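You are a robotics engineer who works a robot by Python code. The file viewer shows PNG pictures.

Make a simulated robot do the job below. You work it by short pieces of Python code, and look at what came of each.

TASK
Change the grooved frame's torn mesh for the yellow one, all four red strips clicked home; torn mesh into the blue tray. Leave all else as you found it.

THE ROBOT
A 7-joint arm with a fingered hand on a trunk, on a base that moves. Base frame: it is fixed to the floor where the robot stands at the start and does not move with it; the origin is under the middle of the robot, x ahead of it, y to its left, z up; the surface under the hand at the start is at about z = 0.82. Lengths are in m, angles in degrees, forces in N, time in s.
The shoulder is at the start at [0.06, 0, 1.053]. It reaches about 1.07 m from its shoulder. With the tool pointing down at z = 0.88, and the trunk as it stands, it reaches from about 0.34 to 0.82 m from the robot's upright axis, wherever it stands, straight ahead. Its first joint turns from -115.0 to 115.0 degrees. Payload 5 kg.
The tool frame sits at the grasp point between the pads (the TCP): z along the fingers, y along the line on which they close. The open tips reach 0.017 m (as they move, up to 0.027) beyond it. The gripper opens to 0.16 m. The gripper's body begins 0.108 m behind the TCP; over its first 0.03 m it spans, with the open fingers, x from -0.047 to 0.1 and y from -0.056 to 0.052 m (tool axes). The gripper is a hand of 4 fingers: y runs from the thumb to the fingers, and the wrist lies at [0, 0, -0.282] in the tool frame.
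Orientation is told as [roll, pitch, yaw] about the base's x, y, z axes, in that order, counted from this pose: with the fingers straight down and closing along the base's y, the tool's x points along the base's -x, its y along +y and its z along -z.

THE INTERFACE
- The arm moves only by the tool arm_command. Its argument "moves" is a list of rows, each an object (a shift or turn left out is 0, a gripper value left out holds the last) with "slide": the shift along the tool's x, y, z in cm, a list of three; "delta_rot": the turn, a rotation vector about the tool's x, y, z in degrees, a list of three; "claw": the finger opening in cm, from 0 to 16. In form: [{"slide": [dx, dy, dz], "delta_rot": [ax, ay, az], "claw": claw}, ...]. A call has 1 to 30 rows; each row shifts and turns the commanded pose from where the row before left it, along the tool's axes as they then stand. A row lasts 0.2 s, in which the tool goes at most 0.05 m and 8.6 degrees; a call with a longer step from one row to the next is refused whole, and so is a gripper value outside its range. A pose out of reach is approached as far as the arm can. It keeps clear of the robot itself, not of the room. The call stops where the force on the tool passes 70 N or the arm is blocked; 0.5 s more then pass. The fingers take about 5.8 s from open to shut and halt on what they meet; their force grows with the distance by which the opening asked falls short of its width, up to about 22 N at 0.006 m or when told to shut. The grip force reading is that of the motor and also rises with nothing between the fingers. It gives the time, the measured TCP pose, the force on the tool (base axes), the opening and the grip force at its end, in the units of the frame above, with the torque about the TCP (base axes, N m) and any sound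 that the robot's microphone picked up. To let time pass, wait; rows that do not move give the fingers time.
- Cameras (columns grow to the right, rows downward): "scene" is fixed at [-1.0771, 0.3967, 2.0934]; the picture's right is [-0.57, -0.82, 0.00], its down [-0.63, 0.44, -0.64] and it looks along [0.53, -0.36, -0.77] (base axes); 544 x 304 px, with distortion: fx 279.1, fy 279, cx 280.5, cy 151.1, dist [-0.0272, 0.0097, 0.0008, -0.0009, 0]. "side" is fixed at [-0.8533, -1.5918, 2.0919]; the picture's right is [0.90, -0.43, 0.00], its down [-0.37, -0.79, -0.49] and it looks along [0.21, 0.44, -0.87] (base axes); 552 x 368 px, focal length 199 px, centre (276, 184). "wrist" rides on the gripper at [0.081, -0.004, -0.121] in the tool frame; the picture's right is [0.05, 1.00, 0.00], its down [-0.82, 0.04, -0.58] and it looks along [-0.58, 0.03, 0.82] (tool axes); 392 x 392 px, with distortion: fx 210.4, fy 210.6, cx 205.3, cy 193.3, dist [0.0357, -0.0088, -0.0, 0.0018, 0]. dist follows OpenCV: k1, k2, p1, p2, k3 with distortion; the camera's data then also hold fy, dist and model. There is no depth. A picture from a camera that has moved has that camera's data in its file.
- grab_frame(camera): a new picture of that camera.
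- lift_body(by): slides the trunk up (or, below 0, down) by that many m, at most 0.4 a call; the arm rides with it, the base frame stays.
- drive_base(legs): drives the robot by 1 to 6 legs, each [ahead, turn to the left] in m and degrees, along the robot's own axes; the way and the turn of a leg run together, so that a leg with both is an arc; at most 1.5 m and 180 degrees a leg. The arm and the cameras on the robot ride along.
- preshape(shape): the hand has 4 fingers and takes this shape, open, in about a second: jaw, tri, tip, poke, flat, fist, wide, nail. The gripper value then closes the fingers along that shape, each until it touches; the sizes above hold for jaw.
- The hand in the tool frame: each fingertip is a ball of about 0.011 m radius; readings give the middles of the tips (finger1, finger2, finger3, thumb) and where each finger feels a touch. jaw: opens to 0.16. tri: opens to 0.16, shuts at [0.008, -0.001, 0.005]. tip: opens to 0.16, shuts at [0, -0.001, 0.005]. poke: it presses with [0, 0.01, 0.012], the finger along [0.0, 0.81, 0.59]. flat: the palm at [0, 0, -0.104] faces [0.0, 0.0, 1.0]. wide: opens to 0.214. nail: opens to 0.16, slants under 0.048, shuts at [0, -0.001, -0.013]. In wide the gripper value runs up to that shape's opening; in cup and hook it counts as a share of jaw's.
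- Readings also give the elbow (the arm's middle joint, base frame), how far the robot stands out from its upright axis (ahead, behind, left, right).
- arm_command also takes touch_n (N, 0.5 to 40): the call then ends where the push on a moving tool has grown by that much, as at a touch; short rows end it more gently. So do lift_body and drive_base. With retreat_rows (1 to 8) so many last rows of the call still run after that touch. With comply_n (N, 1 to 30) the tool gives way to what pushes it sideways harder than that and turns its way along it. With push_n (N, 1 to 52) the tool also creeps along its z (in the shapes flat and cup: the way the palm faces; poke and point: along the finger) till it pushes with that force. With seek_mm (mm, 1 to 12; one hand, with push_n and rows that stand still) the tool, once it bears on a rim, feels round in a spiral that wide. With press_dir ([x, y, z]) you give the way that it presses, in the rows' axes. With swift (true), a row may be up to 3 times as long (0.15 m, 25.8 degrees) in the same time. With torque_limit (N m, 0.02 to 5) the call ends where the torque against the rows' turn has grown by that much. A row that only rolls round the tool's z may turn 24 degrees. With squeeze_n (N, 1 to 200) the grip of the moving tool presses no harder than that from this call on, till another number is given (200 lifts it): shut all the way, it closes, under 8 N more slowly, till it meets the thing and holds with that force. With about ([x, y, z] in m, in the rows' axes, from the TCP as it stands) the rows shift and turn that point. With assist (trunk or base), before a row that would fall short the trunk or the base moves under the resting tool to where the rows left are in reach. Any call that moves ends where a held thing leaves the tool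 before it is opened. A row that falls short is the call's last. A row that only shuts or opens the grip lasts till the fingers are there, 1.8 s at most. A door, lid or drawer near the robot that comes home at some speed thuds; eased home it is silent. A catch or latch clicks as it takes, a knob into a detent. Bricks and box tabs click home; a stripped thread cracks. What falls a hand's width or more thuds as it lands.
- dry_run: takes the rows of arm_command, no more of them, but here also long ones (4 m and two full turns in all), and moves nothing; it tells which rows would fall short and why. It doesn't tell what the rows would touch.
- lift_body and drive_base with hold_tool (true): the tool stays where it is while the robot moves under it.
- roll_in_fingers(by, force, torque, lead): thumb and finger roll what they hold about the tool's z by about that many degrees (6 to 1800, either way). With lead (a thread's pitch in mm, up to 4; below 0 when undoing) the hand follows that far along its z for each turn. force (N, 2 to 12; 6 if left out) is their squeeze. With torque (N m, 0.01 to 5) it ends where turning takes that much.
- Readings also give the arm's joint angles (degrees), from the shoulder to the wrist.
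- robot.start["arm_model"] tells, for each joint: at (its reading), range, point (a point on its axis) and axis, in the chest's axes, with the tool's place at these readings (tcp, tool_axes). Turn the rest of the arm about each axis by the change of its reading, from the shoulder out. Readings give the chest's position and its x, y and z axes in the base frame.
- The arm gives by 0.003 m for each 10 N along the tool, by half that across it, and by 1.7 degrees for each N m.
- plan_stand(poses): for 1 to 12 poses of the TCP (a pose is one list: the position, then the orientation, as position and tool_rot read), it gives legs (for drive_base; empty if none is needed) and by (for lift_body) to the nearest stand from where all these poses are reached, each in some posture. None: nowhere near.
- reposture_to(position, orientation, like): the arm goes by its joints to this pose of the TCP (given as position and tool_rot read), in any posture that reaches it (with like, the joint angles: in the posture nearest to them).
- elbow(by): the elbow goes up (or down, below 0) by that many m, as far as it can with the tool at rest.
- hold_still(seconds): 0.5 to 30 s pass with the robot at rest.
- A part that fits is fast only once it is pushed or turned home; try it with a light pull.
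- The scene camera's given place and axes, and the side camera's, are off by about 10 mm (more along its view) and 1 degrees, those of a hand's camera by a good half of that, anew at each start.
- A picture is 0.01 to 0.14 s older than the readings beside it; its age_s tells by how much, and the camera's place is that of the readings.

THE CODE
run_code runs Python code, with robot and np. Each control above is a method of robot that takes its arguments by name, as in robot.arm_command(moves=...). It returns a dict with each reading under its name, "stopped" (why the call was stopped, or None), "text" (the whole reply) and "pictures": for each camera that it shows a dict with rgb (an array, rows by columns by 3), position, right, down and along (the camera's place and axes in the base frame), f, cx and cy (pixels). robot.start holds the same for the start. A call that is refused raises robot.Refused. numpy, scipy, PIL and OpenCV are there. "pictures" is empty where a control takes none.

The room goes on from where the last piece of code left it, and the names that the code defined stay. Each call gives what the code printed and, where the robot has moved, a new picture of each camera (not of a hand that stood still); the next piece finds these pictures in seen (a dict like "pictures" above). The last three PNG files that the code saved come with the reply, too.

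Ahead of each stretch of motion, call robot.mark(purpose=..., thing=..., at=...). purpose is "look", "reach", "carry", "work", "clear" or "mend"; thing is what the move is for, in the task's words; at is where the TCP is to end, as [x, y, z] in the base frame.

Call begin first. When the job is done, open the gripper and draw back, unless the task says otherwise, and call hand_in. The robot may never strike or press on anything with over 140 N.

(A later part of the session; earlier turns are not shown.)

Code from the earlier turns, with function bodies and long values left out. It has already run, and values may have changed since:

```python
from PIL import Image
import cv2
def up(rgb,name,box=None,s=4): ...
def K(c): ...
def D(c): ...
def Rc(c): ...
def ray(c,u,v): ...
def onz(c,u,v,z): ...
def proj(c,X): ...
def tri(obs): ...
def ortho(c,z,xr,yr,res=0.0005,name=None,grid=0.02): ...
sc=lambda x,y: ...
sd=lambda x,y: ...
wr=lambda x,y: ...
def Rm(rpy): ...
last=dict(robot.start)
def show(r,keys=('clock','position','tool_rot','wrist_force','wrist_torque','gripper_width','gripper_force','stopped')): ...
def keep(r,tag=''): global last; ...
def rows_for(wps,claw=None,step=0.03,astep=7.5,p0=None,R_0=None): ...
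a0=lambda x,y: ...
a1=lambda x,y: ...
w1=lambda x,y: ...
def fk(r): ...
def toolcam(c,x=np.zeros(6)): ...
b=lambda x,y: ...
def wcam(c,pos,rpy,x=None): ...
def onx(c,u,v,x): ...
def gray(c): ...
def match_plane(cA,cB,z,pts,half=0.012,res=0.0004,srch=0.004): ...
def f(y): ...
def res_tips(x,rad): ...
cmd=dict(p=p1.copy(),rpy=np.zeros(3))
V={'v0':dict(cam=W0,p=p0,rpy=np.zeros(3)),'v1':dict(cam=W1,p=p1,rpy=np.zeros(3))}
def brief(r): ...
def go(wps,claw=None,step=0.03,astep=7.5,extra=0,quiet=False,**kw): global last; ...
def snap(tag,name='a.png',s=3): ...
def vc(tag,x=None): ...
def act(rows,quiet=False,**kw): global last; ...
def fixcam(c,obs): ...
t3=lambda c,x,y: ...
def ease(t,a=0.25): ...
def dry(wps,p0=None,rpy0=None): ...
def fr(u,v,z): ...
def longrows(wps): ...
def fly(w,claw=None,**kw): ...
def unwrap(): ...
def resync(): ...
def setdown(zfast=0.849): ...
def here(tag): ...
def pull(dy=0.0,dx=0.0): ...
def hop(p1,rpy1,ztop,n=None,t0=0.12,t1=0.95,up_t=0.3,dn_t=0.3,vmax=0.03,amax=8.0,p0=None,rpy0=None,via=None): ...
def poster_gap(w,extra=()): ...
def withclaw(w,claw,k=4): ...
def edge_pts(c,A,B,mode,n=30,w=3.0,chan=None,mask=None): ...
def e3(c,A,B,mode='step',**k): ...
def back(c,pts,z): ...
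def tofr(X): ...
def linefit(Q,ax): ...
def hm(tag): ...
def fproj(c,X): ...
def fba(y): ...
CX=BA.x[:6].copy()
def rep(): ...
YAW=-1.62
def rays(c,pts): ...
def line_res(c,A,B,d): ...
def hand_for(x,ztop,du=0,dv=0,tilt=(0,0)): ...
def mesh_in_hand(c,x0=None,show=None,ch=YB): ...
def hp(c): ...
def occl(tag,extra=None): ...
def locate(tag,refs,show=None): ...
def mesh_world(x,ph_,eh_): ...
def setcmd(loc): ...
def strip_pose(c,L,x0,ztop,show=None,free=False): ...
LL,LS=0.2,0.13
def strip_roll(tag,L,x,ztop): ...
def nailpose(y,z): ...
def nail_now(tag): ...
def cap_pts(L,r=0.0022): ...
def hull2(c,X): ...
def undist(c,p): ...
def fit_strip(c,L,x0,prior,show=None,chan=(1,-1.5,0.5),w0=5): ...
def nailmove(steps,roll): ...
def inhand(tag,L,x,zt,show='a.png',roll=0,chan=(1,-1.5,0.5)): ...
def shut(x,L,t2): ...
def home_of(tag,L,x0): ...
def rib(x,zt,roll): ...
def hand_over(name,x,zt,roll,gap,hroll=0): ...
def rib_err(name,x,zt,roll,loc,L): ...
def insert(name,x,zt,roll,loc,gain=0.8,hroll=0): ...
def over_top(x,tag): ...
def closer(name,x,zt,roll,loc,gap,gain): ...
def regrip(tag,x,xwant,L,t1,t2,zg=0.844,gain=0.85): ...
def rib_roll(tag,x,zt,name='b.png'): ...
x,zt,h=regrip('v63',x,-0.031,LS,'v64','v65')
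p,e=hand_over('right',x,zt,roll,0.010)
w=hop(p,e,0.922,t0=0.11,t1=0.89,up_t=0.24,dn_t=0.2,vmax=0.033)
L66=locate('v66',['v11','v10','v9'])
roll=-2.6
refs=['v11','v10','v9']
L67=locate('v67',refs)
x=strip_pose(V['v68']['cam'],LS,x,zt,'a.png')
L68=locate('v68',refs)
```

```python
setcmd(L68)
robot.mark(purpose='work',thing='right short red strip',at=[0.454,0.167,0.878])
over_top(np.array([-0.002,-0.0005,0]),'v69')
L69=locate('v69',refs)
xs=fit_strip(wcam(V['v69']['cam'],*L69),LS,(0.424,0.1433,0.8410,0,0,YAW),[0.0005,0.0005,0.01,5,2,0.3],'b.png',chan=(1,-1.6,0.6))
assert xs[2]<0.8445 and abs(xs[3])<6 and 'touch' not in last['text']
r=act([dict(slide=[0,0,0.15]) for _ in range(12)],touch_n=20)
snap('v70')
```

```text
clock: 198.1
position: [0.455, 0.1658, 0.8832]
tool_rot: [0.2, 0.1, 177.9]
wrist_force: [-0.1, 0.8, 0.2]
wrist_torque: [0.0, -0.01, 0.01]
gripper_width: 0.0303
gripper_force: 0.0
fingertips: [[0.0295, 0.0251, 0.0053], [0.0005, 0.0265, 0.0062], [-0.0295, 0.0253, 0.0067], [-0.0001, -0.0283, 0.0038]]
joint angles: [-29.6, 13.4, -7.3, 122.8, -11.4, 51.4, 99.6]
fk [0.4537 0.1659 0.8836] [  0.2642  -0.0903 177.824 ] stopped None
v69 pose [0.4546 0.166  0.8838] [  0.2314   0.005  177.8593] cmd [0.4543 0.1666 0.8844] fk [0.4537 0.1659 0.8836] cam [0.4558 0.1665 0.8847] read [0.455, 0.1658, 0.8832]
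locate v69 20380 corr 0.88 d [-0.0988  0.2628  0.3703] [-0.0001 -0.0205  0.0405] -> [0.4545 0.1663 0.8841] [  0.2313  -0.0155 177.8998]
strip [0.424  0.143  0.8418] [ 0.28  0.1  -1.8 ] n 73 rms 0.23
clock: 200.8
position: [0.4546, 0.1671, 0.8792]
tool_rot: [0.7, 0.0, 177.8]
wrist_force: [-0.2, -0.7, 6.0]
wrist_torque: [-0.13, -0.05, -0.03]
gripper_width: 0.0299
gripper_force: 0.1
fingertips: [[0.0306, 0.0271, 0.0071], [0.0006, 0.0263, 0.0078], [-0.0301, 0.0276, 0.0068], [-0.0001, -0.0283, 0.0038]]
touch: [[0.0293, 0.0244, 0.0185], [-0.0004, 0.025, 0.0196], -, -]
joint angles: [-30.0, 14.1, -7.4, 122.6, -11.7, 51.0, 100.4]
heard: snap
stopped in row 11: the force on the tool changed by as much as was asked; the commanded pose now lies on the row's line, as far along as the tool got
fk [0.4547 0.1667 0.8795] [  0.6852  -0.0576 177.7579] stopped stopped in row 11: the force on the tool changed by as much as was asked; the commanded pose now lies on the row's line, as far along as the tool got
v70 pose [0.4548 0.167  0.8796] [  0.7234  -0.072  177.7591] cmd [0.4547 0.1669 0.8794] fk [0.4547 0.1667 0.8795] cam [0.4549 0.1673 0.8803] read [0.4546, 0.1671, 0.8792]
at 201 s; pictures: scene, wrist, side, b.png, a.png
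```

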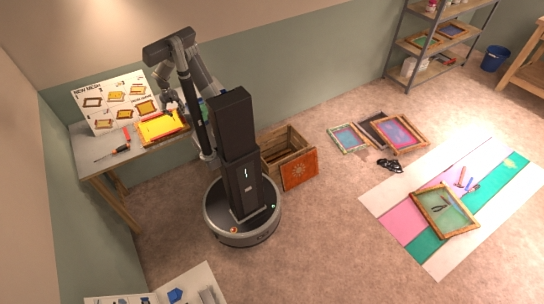

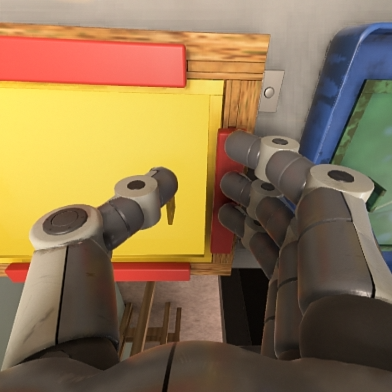

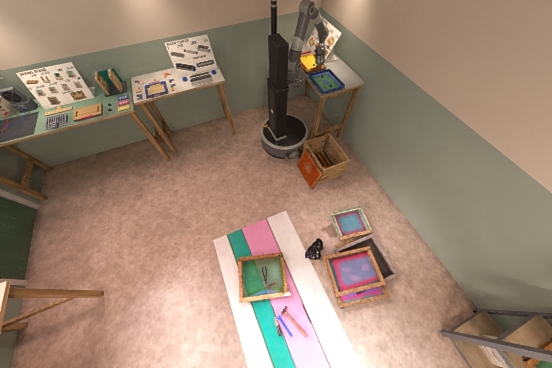

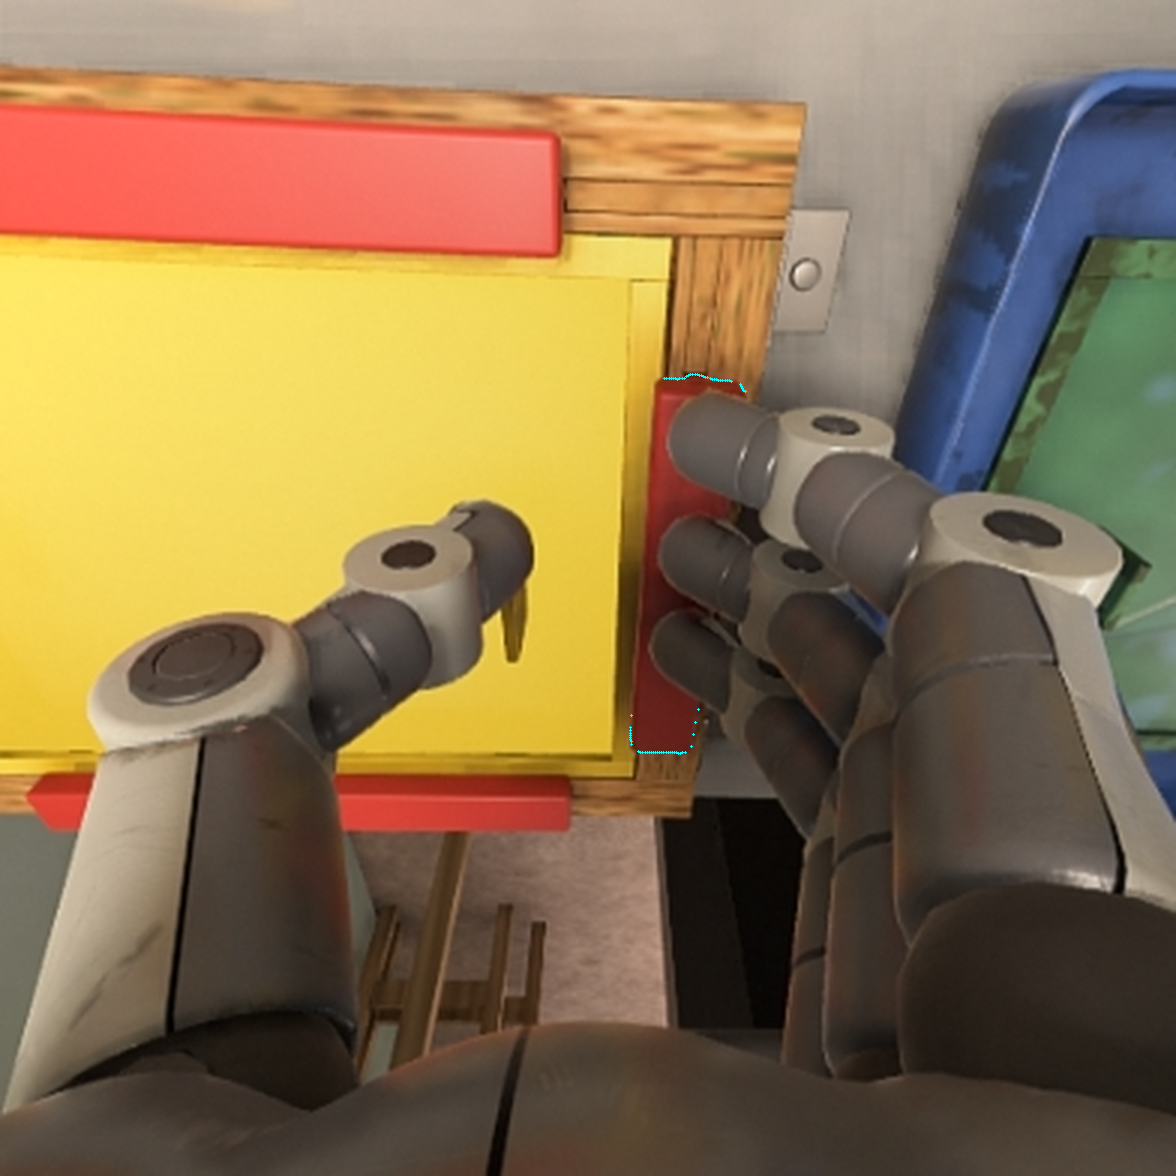

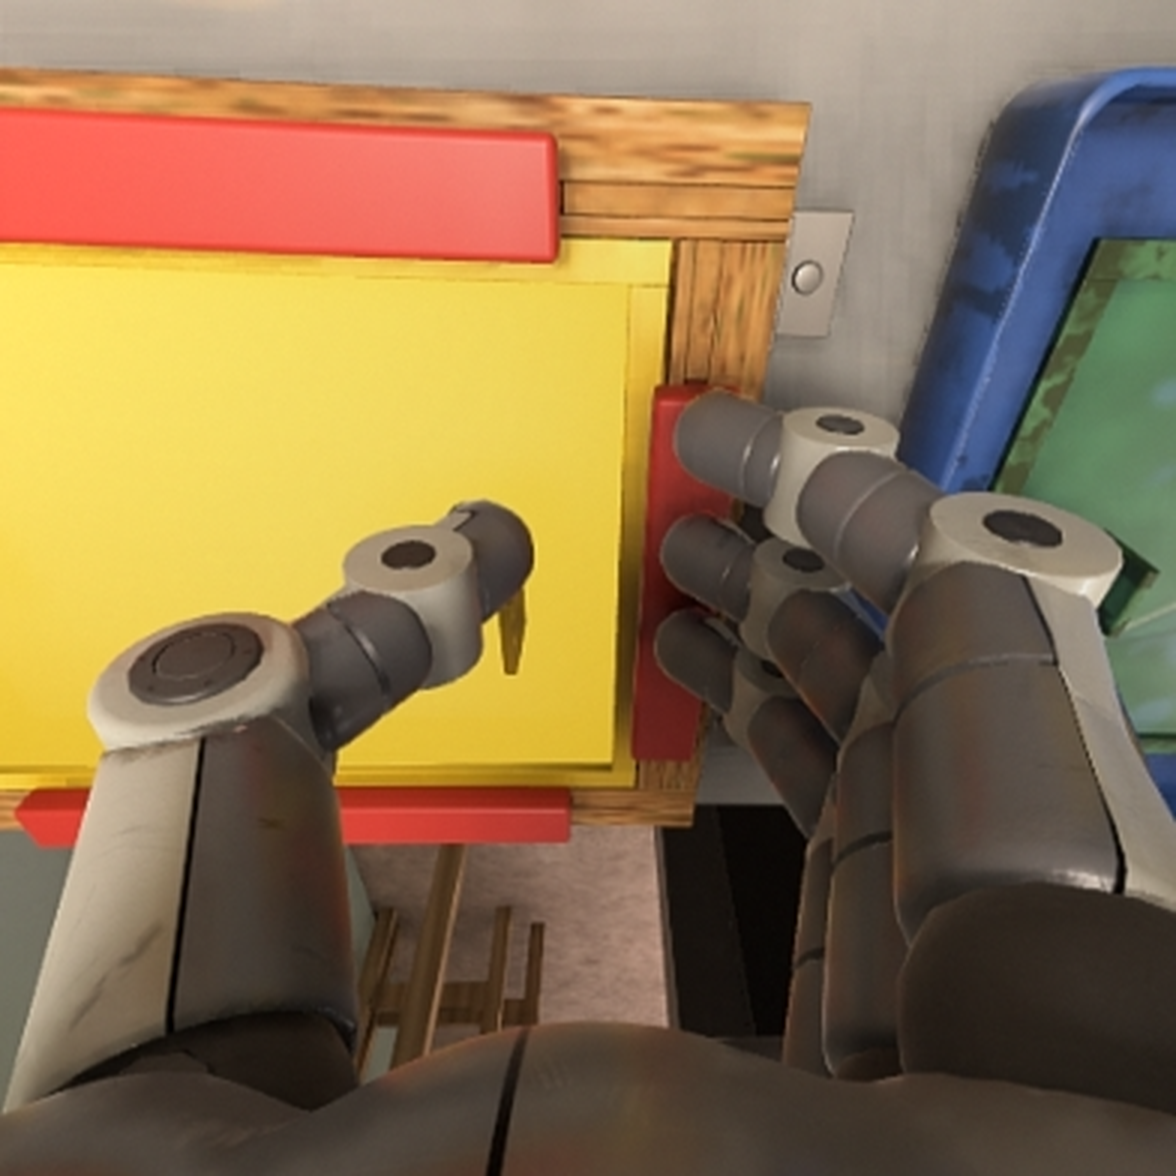

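```python
cmd['p']=np.array([0.4546,0.1665,0.8775]); cmd['rpy']=np.array([0.2,0,-182.15])
w=hop((0.4622,0.4876,0.872),(0,0,-1.6),0.92,t0=0.1,t1=0.95,up_t=0.24,dn_t=0.2,amax=8.3)
print(len(w),poster_gap(w));dry(w)
for a in w: print(a)
```

```text
28 0.0816
28 every row is in reach
fingertips at the last pose, as now bent (base frame): [[0.433, 0.516, 0.866], [0.463, 0.514, 0.866], [0.493, 0.514, 0.866], [0.461, 0.46, 0.869]]
(array([0.4546, 0.1665, 0.8873]), array([   0.2 ,    0.  , -182.15]))
(array([0.4546, 0.1665, 0.8967]), array([   0.2 ,    0.  , -182.15]))
(array([0.4546, 0.1666, 0.9049]), array([   0.1999,    0.    , -182.0634]))
(array([0.4547, 0.1687, 0.9117]), array([   0.1965,    0.    , -179.0318]))
(array([0.4548, 0.1738, 0.9166]), array([   0.1886,    0.    , -171.8592]))
(array([0.455 , 0.182 , 0.9194]), array([   0.1795,    0.    , -163.6134]))
(array([0.4552, 0.1932, 0.92  ]), array([   0.1703,    0.    , -155.3676]))
(array([0.4556, 0.2074, 0.92  ]), array([   0.1612,    0.    , -147.1218]))
(array([0.456 , 0.2245, 0.92  ]), array([   0.1521,    0.    , -138.8761]))
(array([0.4564, 0.2425, 0.92  ]), array([   0.1429,    0.    , -130.6303]))
(array([0.4568, 0.2605, 0.92  ]), array([   0.1338,    0.    , -122.3845]))
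(array([0.4573, 0.2785, 0.92  ]), array([   0.1247,    0.    , -114.1387]))
(array([0.4577, 0.2965, 0.92  ]), array([   0.1155,    0.    , -105.8929]))
(array([0.4581, 0.3145, 0.92  ]), array([  0.1064,   0.    , -97.6471]))
(array([0.4585, 0.3324, 0.92  ]), array([  0.0973,   0.    , -89.4013]))
(array([0.459 , 0.3504, 0.92  ]), array([  0.0881,   0.    , -81.1555]))
(array([0.4594, 0.3684, 0.92  ]), array([  0.079 ,   0.    , -72.9097]))
(array([0.4598, 0.3864, 0.92  ]), array([  0.0699,   0.    , -64.6639]))
(array([0.4602, 0.4044, 0.92  ]), array([  0.0607,   0.    , -56.4181]))
(array([0.4607, 0.4224, 0.92  ]), array([  0.0516,   0.    , -48.1723]))
(array([0.4611, 0.4402, 0.92  ]), array([  0.0425,   0.    , -39.9265]))
(array([0.4614, 0.4556, 0.92  ]), array([  0.0333,   0.    , -31.6807]))
(array([0.4617, 0.468 , 0.9189]), array([  0.0242,   0.    , -23.4349]))
(array([0.462 , 0.4774, 0.9118]), array([  0.0151,   0.    , -15.1891]))
(array([0.4621, 0.4837, 0.8989]), array([ 0.0061,  0.    , -7.1434]))
(array([0.4622, 0.4871, 0.8848]), array([ 0.0009,  0.    , -2.3795]))
(array([0.4622, 0.4876, 0.8752]), array([ 0. ,  0. , -1.6]))
(array([0.4622, 0.4876, 0.872 ]), array([ 0. ,  0. , -1.6]))
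at 201 s; pictures: scene, wrist, side
```

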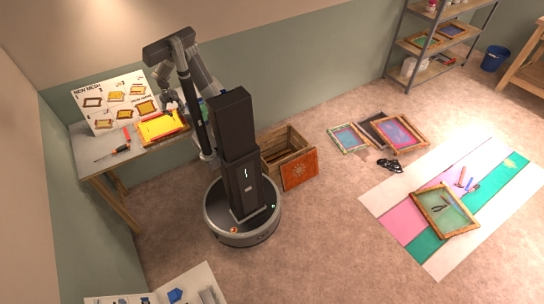

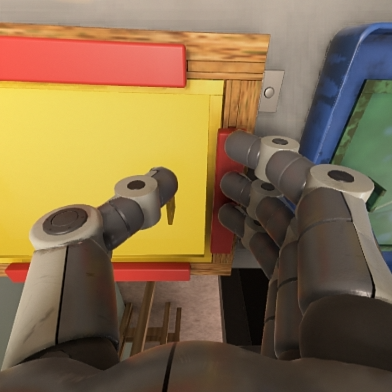

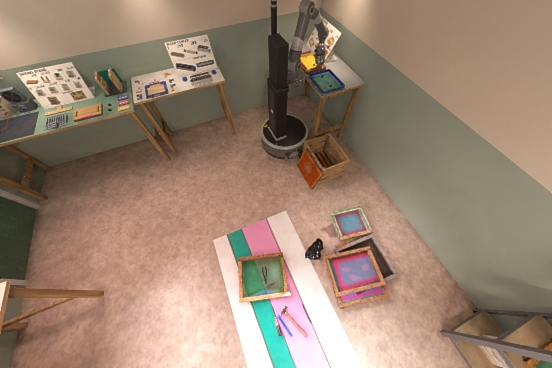

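```python
robot.mark(purpose='reach',thing='left short red strip',at=[0.4622,0.4876,0.844])
r=fly(withclaw(w,3.3,6))
snap('v71',None)
x=strip_pose(V['v71']['cam'],LS,(-0.031,0,0),V['v71']['p'][2]-0.840,'a.png');print(x)
```

```text
clock: 206.8
position: [0.4616, 0.4891, 0.874]
tool_rot: [0.1, -0.1, -1.6]
wrist_force: [-0.3, -0.2, 0.1]
wrist_torque: [-0.04, 0.04, 0.01]
gripper_width: 0.0332
gripper_force: 0.0
fingertips: [[0.03, 0.0265, 0.0067], [0.0003, 0.0268, 0.0055], [-0.0301, 0.0276, 0.0068], [0.0, -0.0292, 0.0033]]
joint angles: [-33.5, 41.9, 25.9, 82.3, -39.3, 70.7, -44.4]
fk [0.4614 0.4881 0.8737] [ 0.0837 -0.1714 -1.6719] stopped None
v71 pose [0.4616 0.4884 0.8741] [ 0.0918 -0.1185 -1.6474] cmd [0.4622 0.4876 0.872 ] fk [0.4614 0.4881 0.8737] cam [0.4621 0.488  0.8749] read [0.4616, 0.4891, 0.874]
strip in tool: x -32.32 y -0.71 mm yaw 0.08  y at tcp -0.67 [0.02, -0.01, -0.09, 0.07, 0.13, -0.05, -0.08]
[-0.0323 -0.0007  0.0014]
at 207 s; pictures: scene, wrist, side, a.png
```

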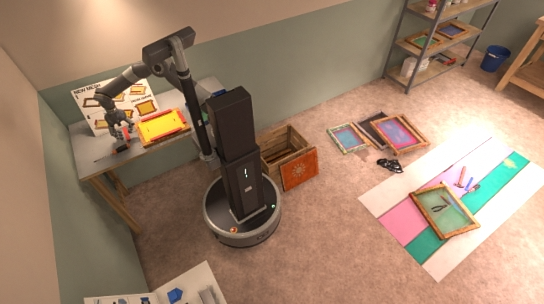

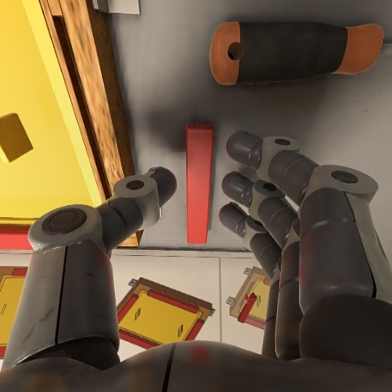

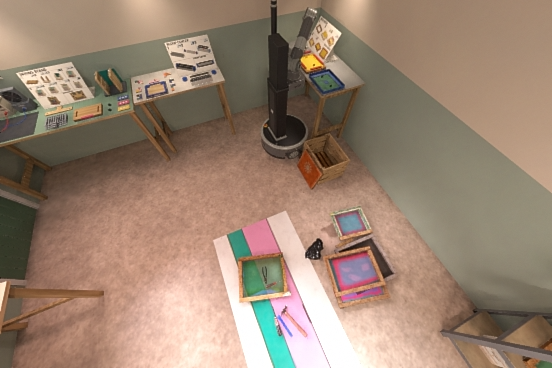

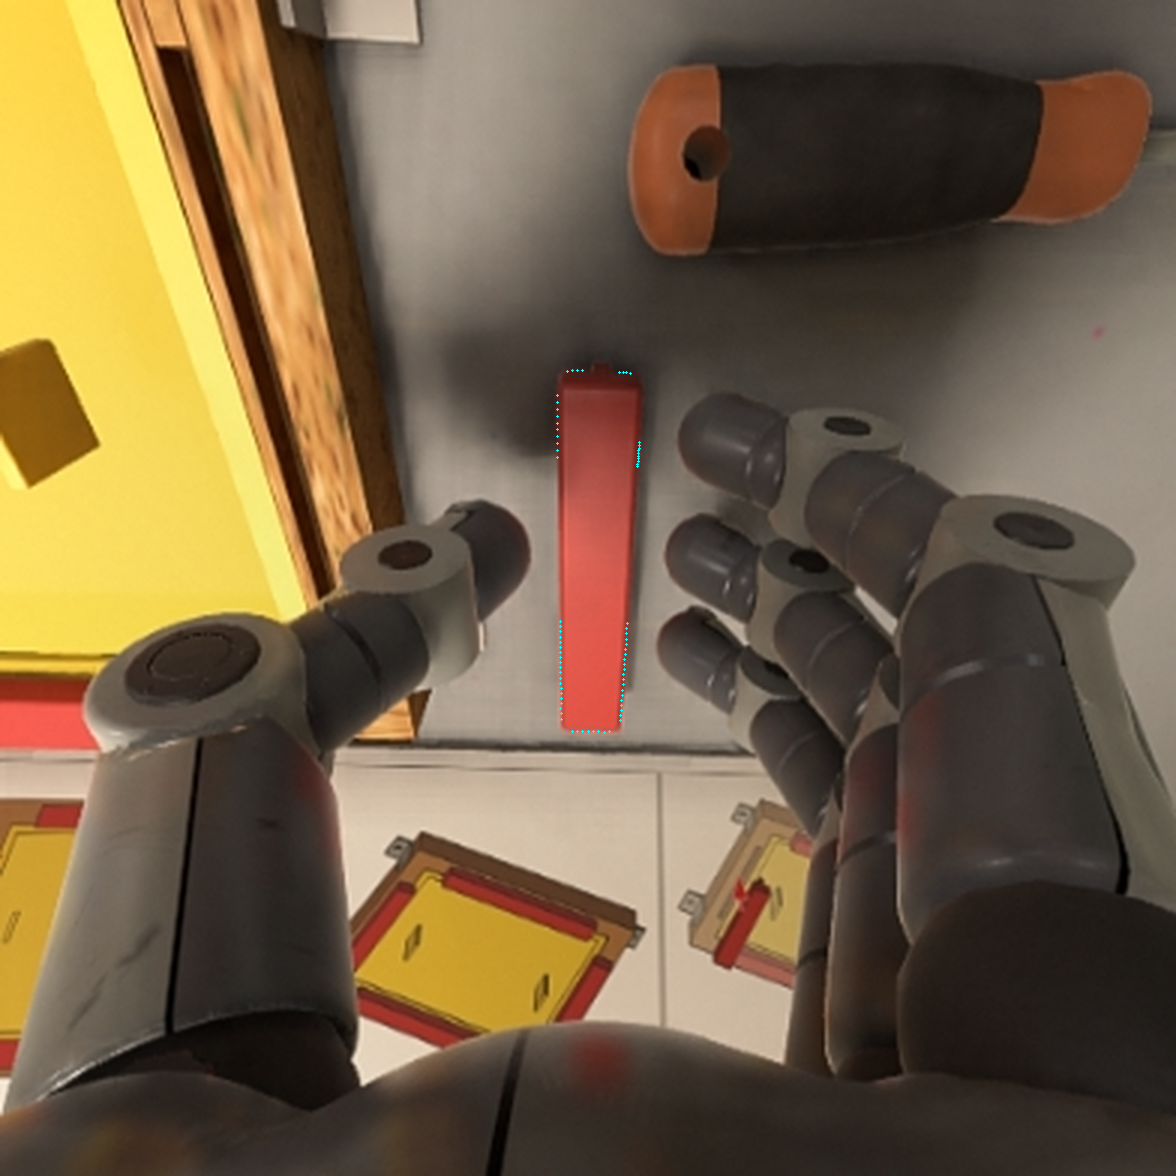

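```python
x,zt,h=regrip('v71',x,-0.031,LS,'v72','v73')
print(x,zt,h)
if zt is not None: rr=rib_roll('v73',x,zt)
```

```text
v72 pose [0.4631 0.4873 0.8427] [ 0.1028 -0.1363 -1.7116] cmd [0.4628 0.4879 0.844 ] fk [0.4626 0.4874 0.8425] cam [0.463  0.4876 0.8428] read [0.4641, 0.4869, 0.843]
strip in tool: x -30.57 y 0.09 mm yaw 0.02  y at tcp 0.10 [0.06, -0.05, 0.24, -0.26, 0.26, -0.14, -0.07]
clock: 210.2
position: [0.4642, 0.4871, 0.8432]
tool_rot: [0.1, -0.1, -1.7]
wrist_force: [-0.8, 0.0, 0.5]
mean force: [-0.15, 0.05, 0.23]
wrist_torque: [0.02, -0.01, 0.03]
gripper_width: 0.0179
gripper_force: 21.9
fingertips: [[0.0297, 0.0202, 0.0064], [-0.0002, 0.0188, 0.0063], [-0.0293, 0.0181, 0.0065], [-0.0004, -0.0201, 0.0037]]
touch: [[0.031, 0.0118, 0.0051], [0.0008, 0.0108, 0.0056], [-0.0304, 0.0105, 0.0058], [-0.0002, -0.0105, 0.0031]]
joint angles: [-33.6, 44.2, 25.4, 83.3, -39.2, 66.9, -42.5]
fk [0.4626 0.4874 0.8425] [ 0.1241 -0.121  -1.6912] stopped None
v73 pose [0.4631 0.4874 0.8428] [ 0.1104 -0.136  -1.7146] cmd [0.4628 0.4879 0.844 ] fk [0.4626 0.4874 0.8425] cam [0.4631 0.4878 0.8429] read [0.4642, 0.4871, 0.8432]
strip in tool: x -30.58 y -0.59 mm yaw 1.78  y at tcp 0.36 [0.14, -0.14, -0.07, 0.05, 0.22, 0.03, -0.2]
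strip [ 0.0306 -0.0013 -0.0227] [-1.95 -0.41 -1.67] n 75 rms 0.15
[-0.0306 -0.0006  0.031 ] 0.0027970940383020837 [ 0.0306 -0.0013 -0.0227 -1.9492 -0.4087 -1.6685]
v73 rib offset -0.69 mm -> roll -2.7
at 210 s; pictures: scene, wrist, side, a.png, b.png
```

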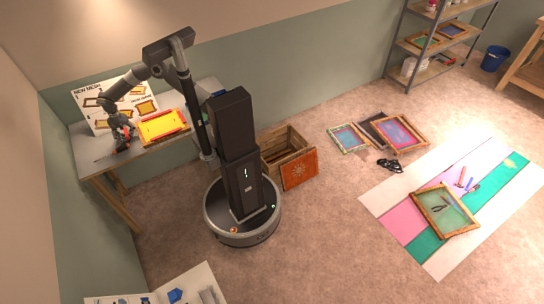

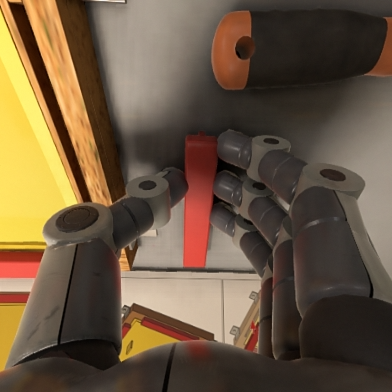

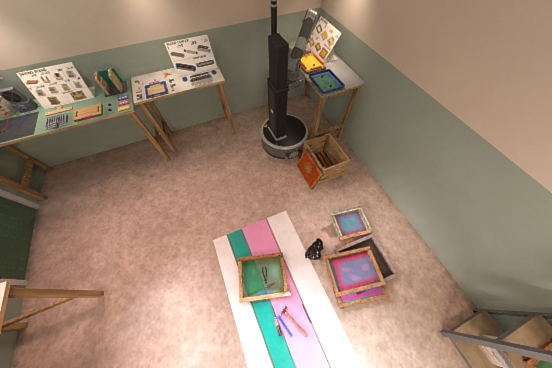

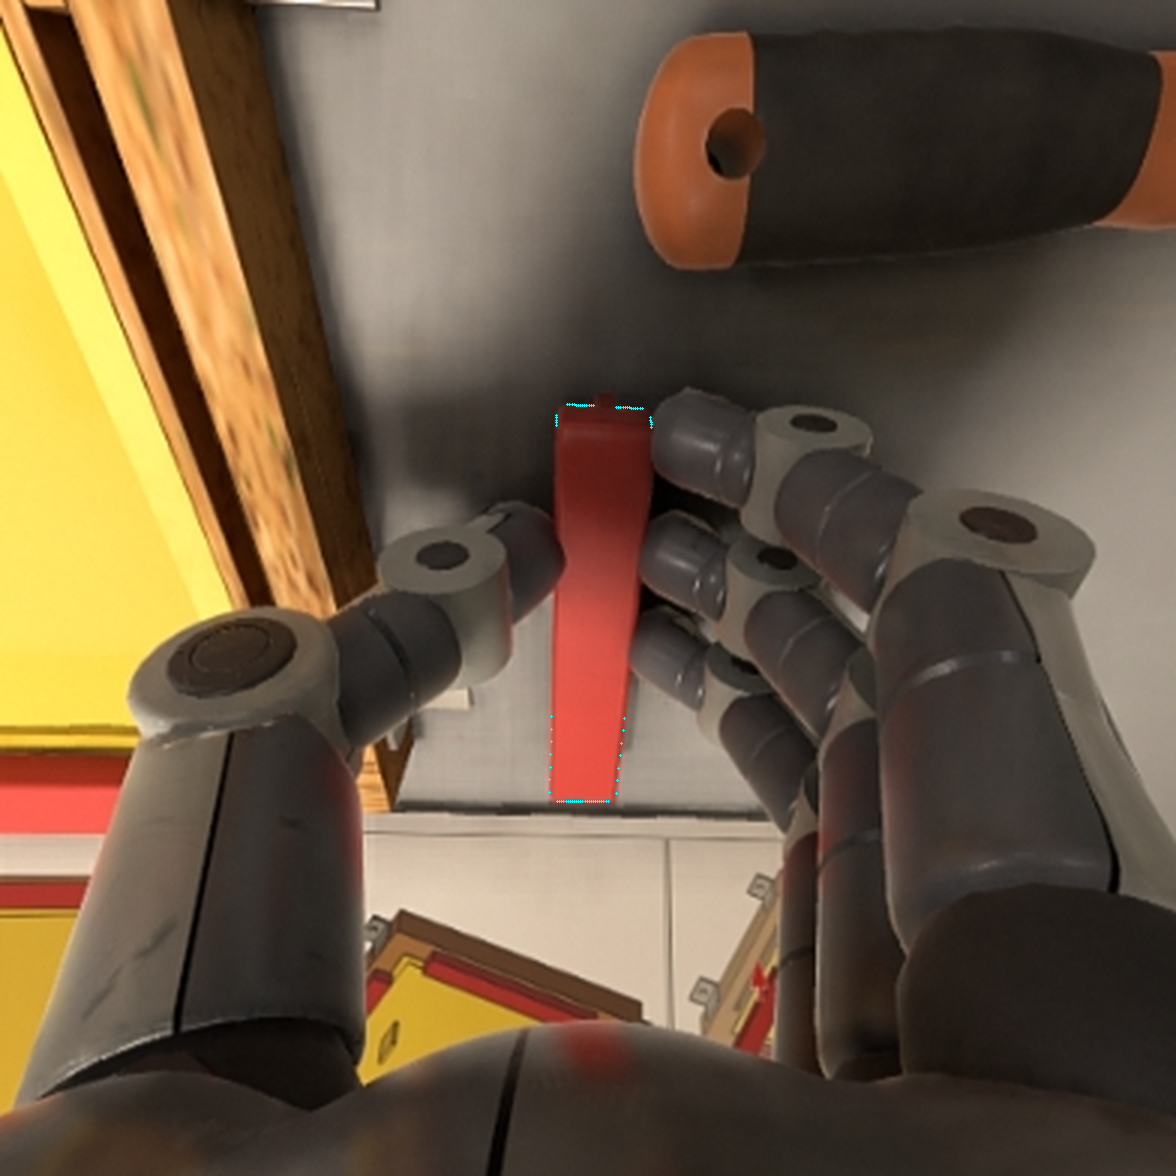

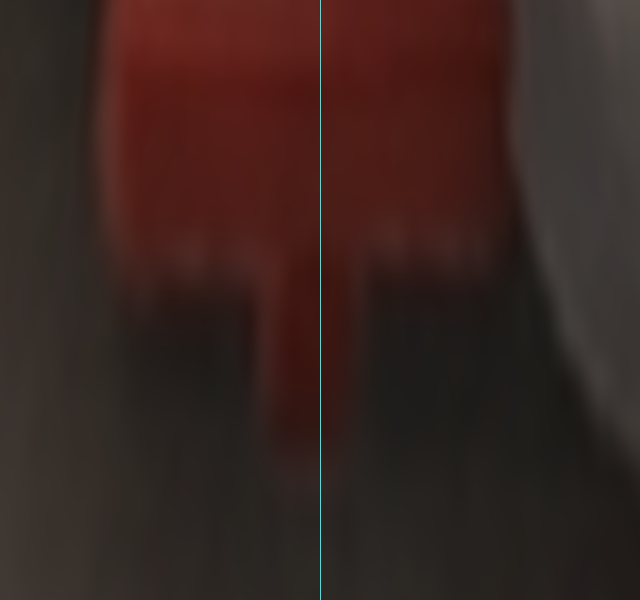

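```python
roll=-2.4
p,e=hand_over('left',x,zt,roll,0.010);print(p,e)
setcmd((V['v73']['p'],V['v73']['rpy']))
w=hop(p,e,0.895,n=12,t0=0.22,t1=0.92,up_t=0.42,dn_t=0.3,vmax=0.025)
for a in w: print(a)
print(poster_gap(w))
assert poster_gap(w)>0.015
robot.mark(purpose='carry',thing='left short red strip',at=[float(p[0]),float(p[1]),0.866])
r=fly(w,extra=1)
snap('v74',None);x=strip_pose(V['v74']['cam'],LS,x,zt,'a.png');rr=rib_roll('v74',x,zt)
h=inhand('v74',LS,x,zt)
L=locate('v74',['v3','v2','v27'],'c.png');rib_err('left',x,zt,roll,L,LS)
```

```text
[0.4015 0.4108 0.8811] [0.     0.     0.1584]
(array([0.4631, 0.4874, 0.8588]), array([ 0.1104, -0.136 , -1.7146]))
(array([0.4631, 0.4874, 0.8733]), array([ 0.1104, -0.136 , -1.7146]))
(array([0.4628, 0.4871, 0.8848]), array([ 0.109 , -0.1343, -1.6912]))
(array([0.4588, 0.4821, 0.8923]), array([ 0.0957, -0.1179, -1.4664]))
(array([0.4503, 0.4715, 0.895 ]), array([ 0.0815, -0.1003, -1.224 ]))
(array([0.4406, 0.4593, 0.895 ]), array([ 0.0672, -0.0828, -0.9817]))
(array([0.4308, 0.4472, 0.895 ]), array([ 0.0529, -0.0652, -0.7393]))
(array([0.421, 0.435, 0.895]), array([ 0.0386, -0.0476, -0.497 ]))
(array([0.4112, 0.4229, 0.8942]), array([ 0.0243, -0.03  , -0.2546]))
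(array([0.4041, 0.414 , 0.8893]), array([ 0.0101, -0.0124, -0.0122]))
(array([0.4015, 0.4108, 0.8833]), array([ 0.    , -0.    ,  0.1581]))
(array([0.4015, 0.4108, 0.8811]), array([0.    , 0.    , 0.1584]))
0.0752
clock: 212.9
position: [0.4015, 0.4111, 0.8802]
tool_rot: [0.1, 0.3, 0.4]
wrist_force: [0.4, 0.0, -1.1]
wrist_torque: [0.03, -0.01, 0.0]
gripper_width: 0.0179
gripper_force: 22.1
fingertips: [[0.0297, 0.0202, 0.0064], [-0.0002, 0.0188, 0.0063], [-0.0293, 0.0181, 0.0065], [-0.0004, -0.0201, 0.0037]]
touch: [[0.0308, 0.0116, 0.0055], [0.0011, 0.0108, 0.0053], [-0.0298, 0.01, 0.0063], [0.0, -0.0117, 0.0046]]
joint angles: [-27.2, 29.1, 28.9, 103.2, -33.3, 61.1, -43.3]
fk [0.4009 0.4114 0.8816] [0.0616 0.3868 0.3576] stopped None
v74 pose [0.4014 0.4114 0.8812] [0.0679 0.3626 0.3764] cmd [0.4015 0.4108 0.8811] fk [0.4009 0.4114 0.8816] cam [0.4022 0.4116 0.8815] read [0.4015, 0.4111, 0.8802]
strip in tool: x -30.61 y -0.54 mm yaw 1.70  y at tcp 0.37 [0.09, -0.08, 0.05, -0.08, 0.04, 0.07, -0.09]
v74 rib offset -0.69 mm -> roll -2.7
strip [ 0.0307 -0.0014 -0.0228] [-2.58 -0.32 -1.66] n 74 rms 0.17
locate v74 14793 corr 0.87 d [ 0.1903 -0.0053  0.4024] [ 0.0009 -0.0149  0.0018] -> [0.4016 0.4114 0.8816] [0.0688 0.3477 0.3781]
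rib off (u,v) mm [-0.0874  0.7196] yaw 0.30 (ends 0.33 mm) rib bottom above frame 10.4
at 213 s; pictures: scene, wrist, side, b.png, a.png, c.png
```

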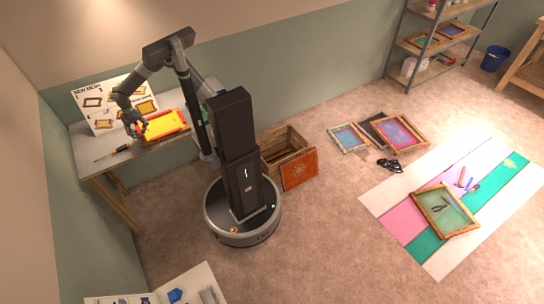

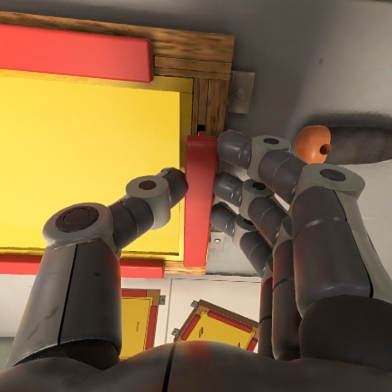

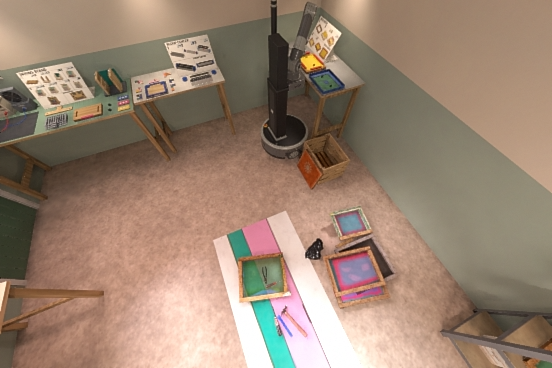

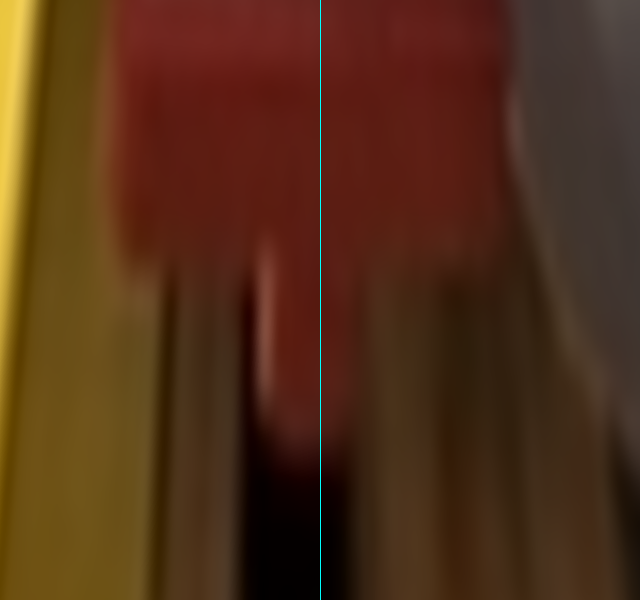

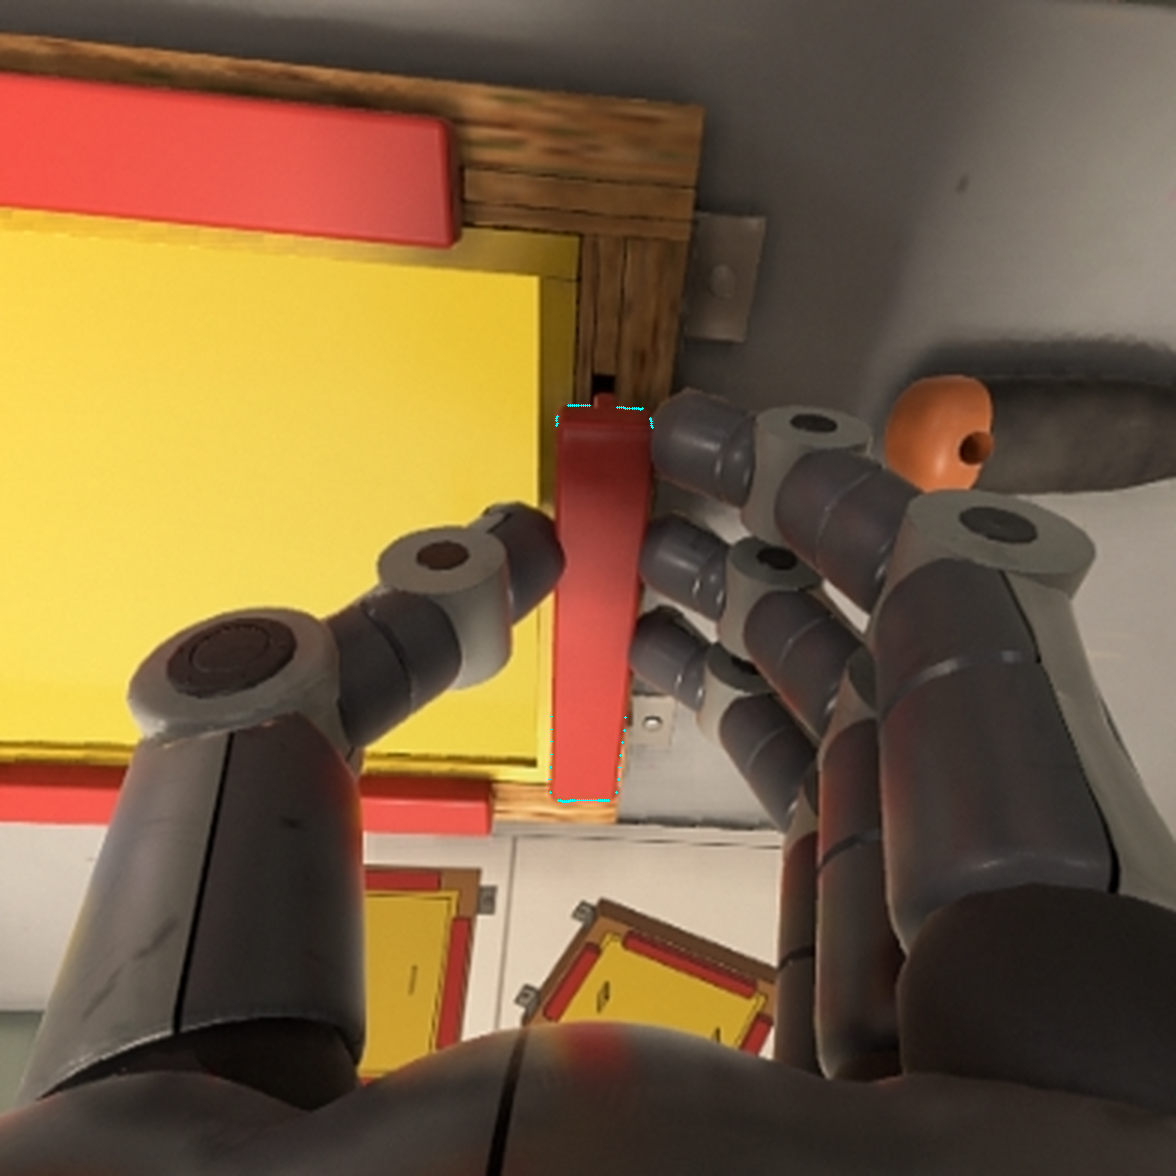

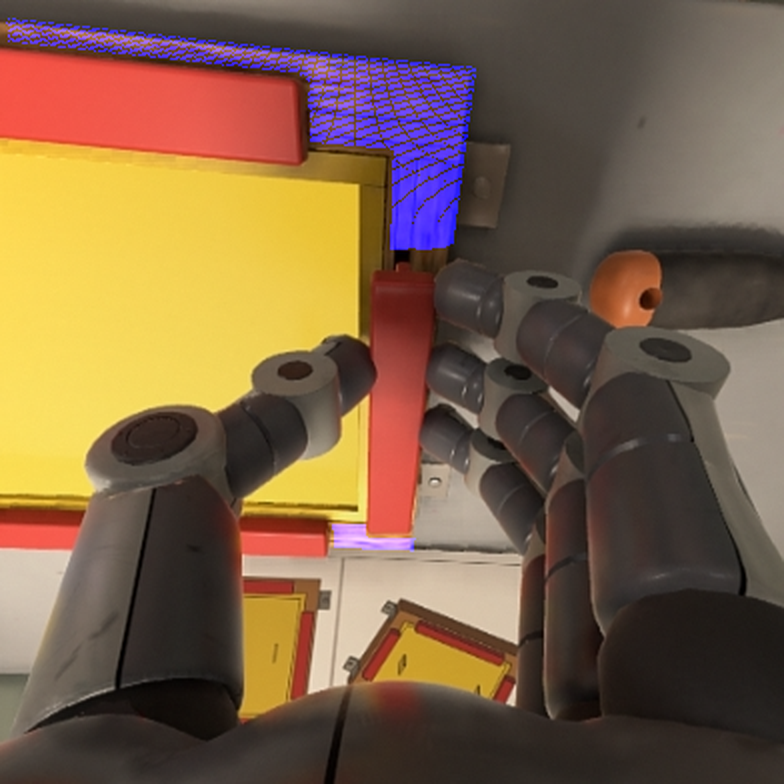

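```python
roll=-2.6
r=closer('left',x,zt,roll,L,0.0042,0.75)
snap('v75',None);x=strip_pose(V['v75']['cam'],LS,x,zt,'a.png');rr=rib_roll('v75',x,zt)
L=locate('v75',['v3','v2','v27']);rib_err('left',x,zt,roll,L,LS)
```

```text
v75 pose [0.4011 0.4107 0.875 ] [ 0.0227  0.3858 -0.1459] cmd [0.4015 0.411  0.8753] fk [0.4007 0.4108 0.8753] cam [0.4014 0.4099 0.876 ] read [0.4017, 0.4115, 0.8736]
strip in tool: x -30.60 y -0.56 mm yaw 1.71  y at tcp 0.35 [0.09, -0.09, 0.04, -0.06, 0.05, 0.17, -0.18]
v75 rib offset -0.61 mm -> roll -2.4
locate v75 15815 corr 0.88 d [-0.1943 -0.1976 -0.1737] [0.0003 0.004  0.0092] -> [0.4009 0.4105 0.8749] [ 0.023   0.3897 -0.1368]
rib off (u,v) mm [-0.7269 -0.4893] yaw -0.23 (ends -0.26 mm) rib bottom above frame 3.6
at 214 s; pictures: scene, wrist, side, a.png, b.png
```

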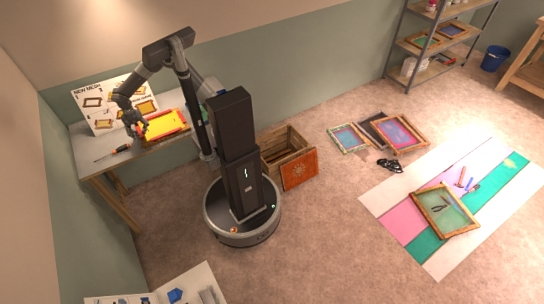

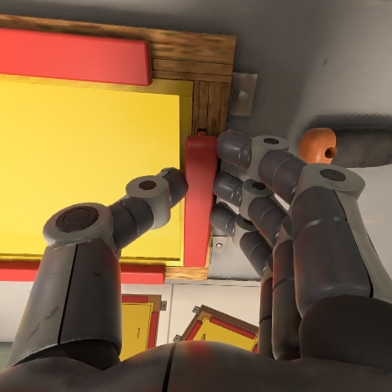

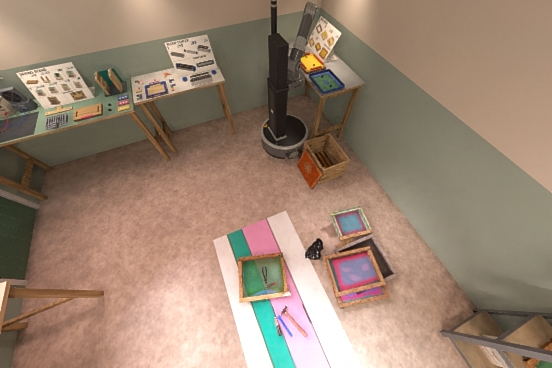

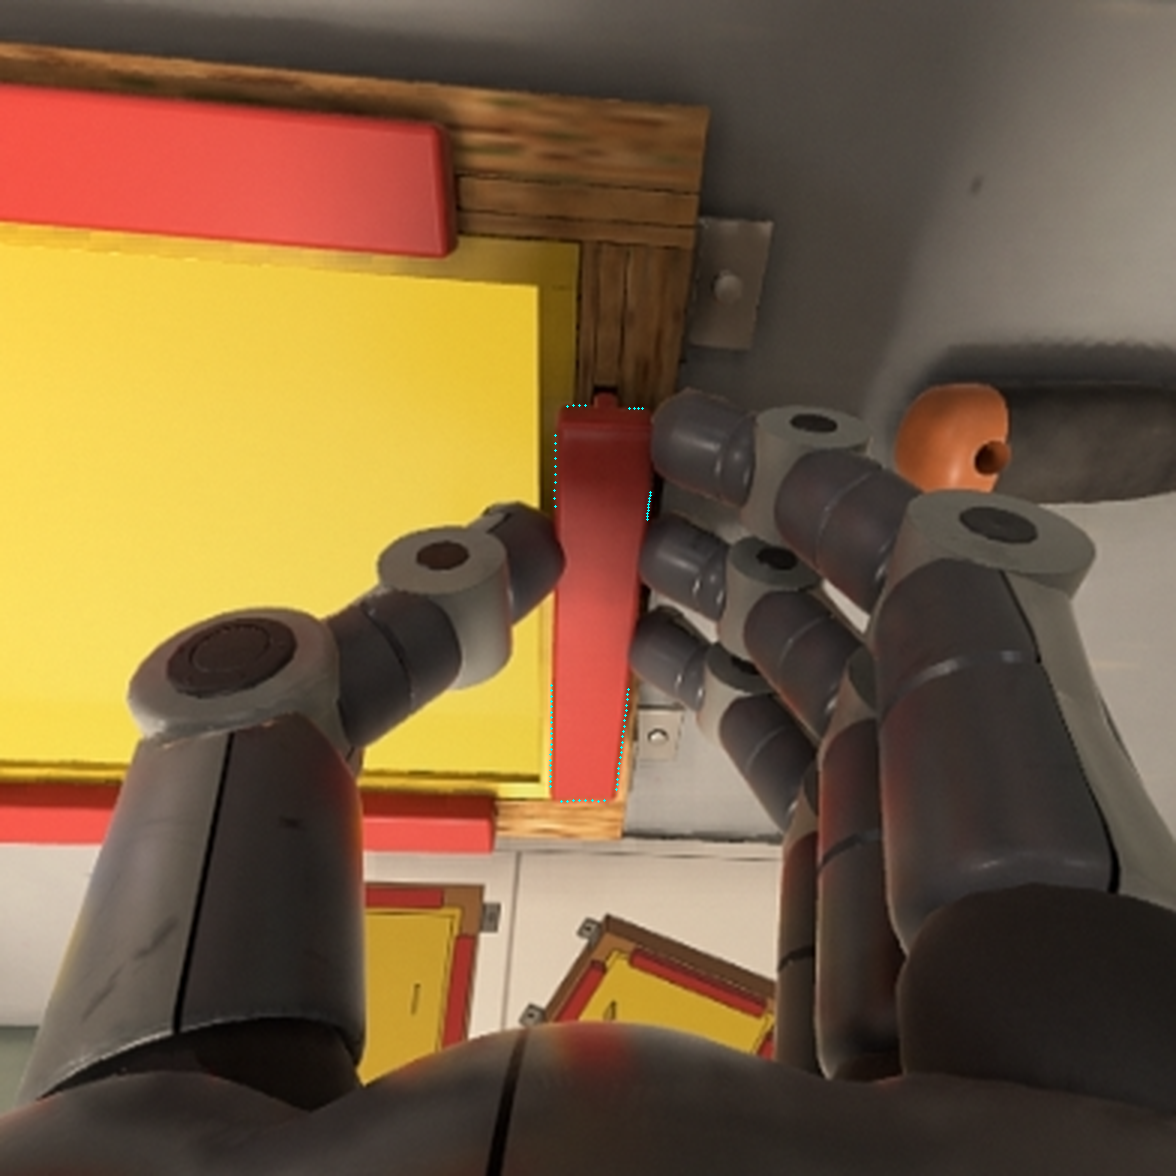

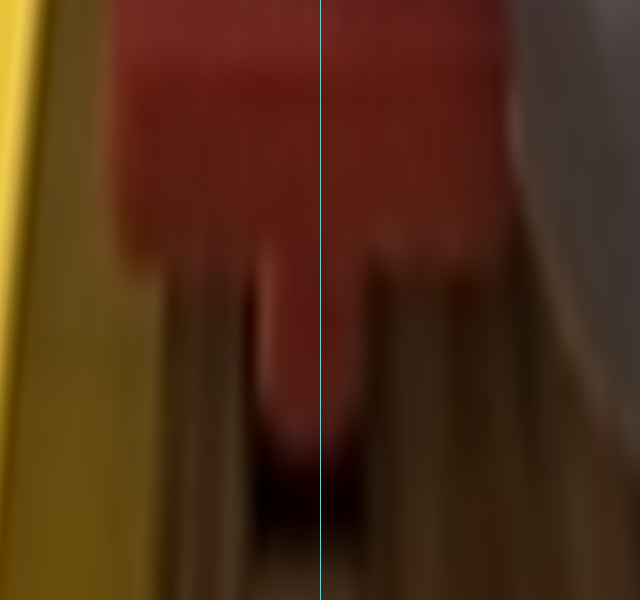

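```python
roll=-2.5
r=insert('left',x,zt,roll,L,gain=0.75)
snap('v76',None);x2=strip_pose(V['v76']['cam'],LS,x,zt,'a.png');rr=rib_roll('v76',x2,zt)
h=inhand('v76',LS,x2,zt)
L=locate('v76',['v3','v2','v27']);rib_err('left',x2,zt,roll,L,LS)
```

```text
clock: 216.9
position: [0.4035, 0.4105, 0.867]
tool_rot: [0.0, 0.4, -0.2]
wrist_force: [0.2, 0.0, 0.3]
wrist_torque: [-0.08, -0.02, 0.01]
gripper_width: 0.0182
gripper_force: 22.1
fingertips: [[0.0297, 0.0202, 0.0064], [-0.0002, 0.0188, 0.0063], [-0.0293, 0.0181, 0.0065], [-0.0004, -0.0201, 0.0037]]
touch: [[0.0312, 0.0124, 0.0057], [-0.0002, 0.0112, 0.006], [-0.0302, 0.0099, 0.0057], [-0.0012, -0.0112, 0.0043]]
joint angles: [-27.7, 30.5, 28.3, 103.6, -33.6, 59.2, -41.6]
stopped in row 11: the force on the tool changed by as much as was asked; the commanded pose now lies on the row's line, as far along as the tool got
fk [0.4014 0.4114 0.8664] [-0.0375  0.4026 -0.1393] stopped stopped in row 11: the force on the tool changed by as much as was asked; the commanded pose now lies on the row's line, as far along as the tool got
v76 pose [0.402  0.411  0.8667] [-0.0336  0.3827 -0.1171] cmd [0.4023 0.411  0.8666] fk [0.4014 0.4114 0.8664] cam [0.4017 0.4108 0.867 ] read [0.4035, 0.4105, 0.867]
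strip in tool: x -30.60 y -0.60 mm yaw 1.59  y at tcp 0.24 [0.12, -0.13, 0.01, -0.0, -0.05, 0.14, -0.09]
v76 rib offset -1.04 mm -> roll -4.1
strip [ 0.0308 -0.0014 -0.023 ] [-2.22 -0.28 -1.42] n 75 rms 0.14
locate v76 16706 corr 0.87 d [-0.0995  0.0749 -0.559 ] [0.0058 0.0107 0.0305] -> [0.4019 0.4111 0.8661] [-0.0279  0.3934 -0.0866]
rib off (u,v) mm [0.2402 0.0904] yaw -0.05 (ends -0.06 mm) rib bottom above frame -5.2
at 217 s; pictures: scene, wrist, side, b.png, a.png
```

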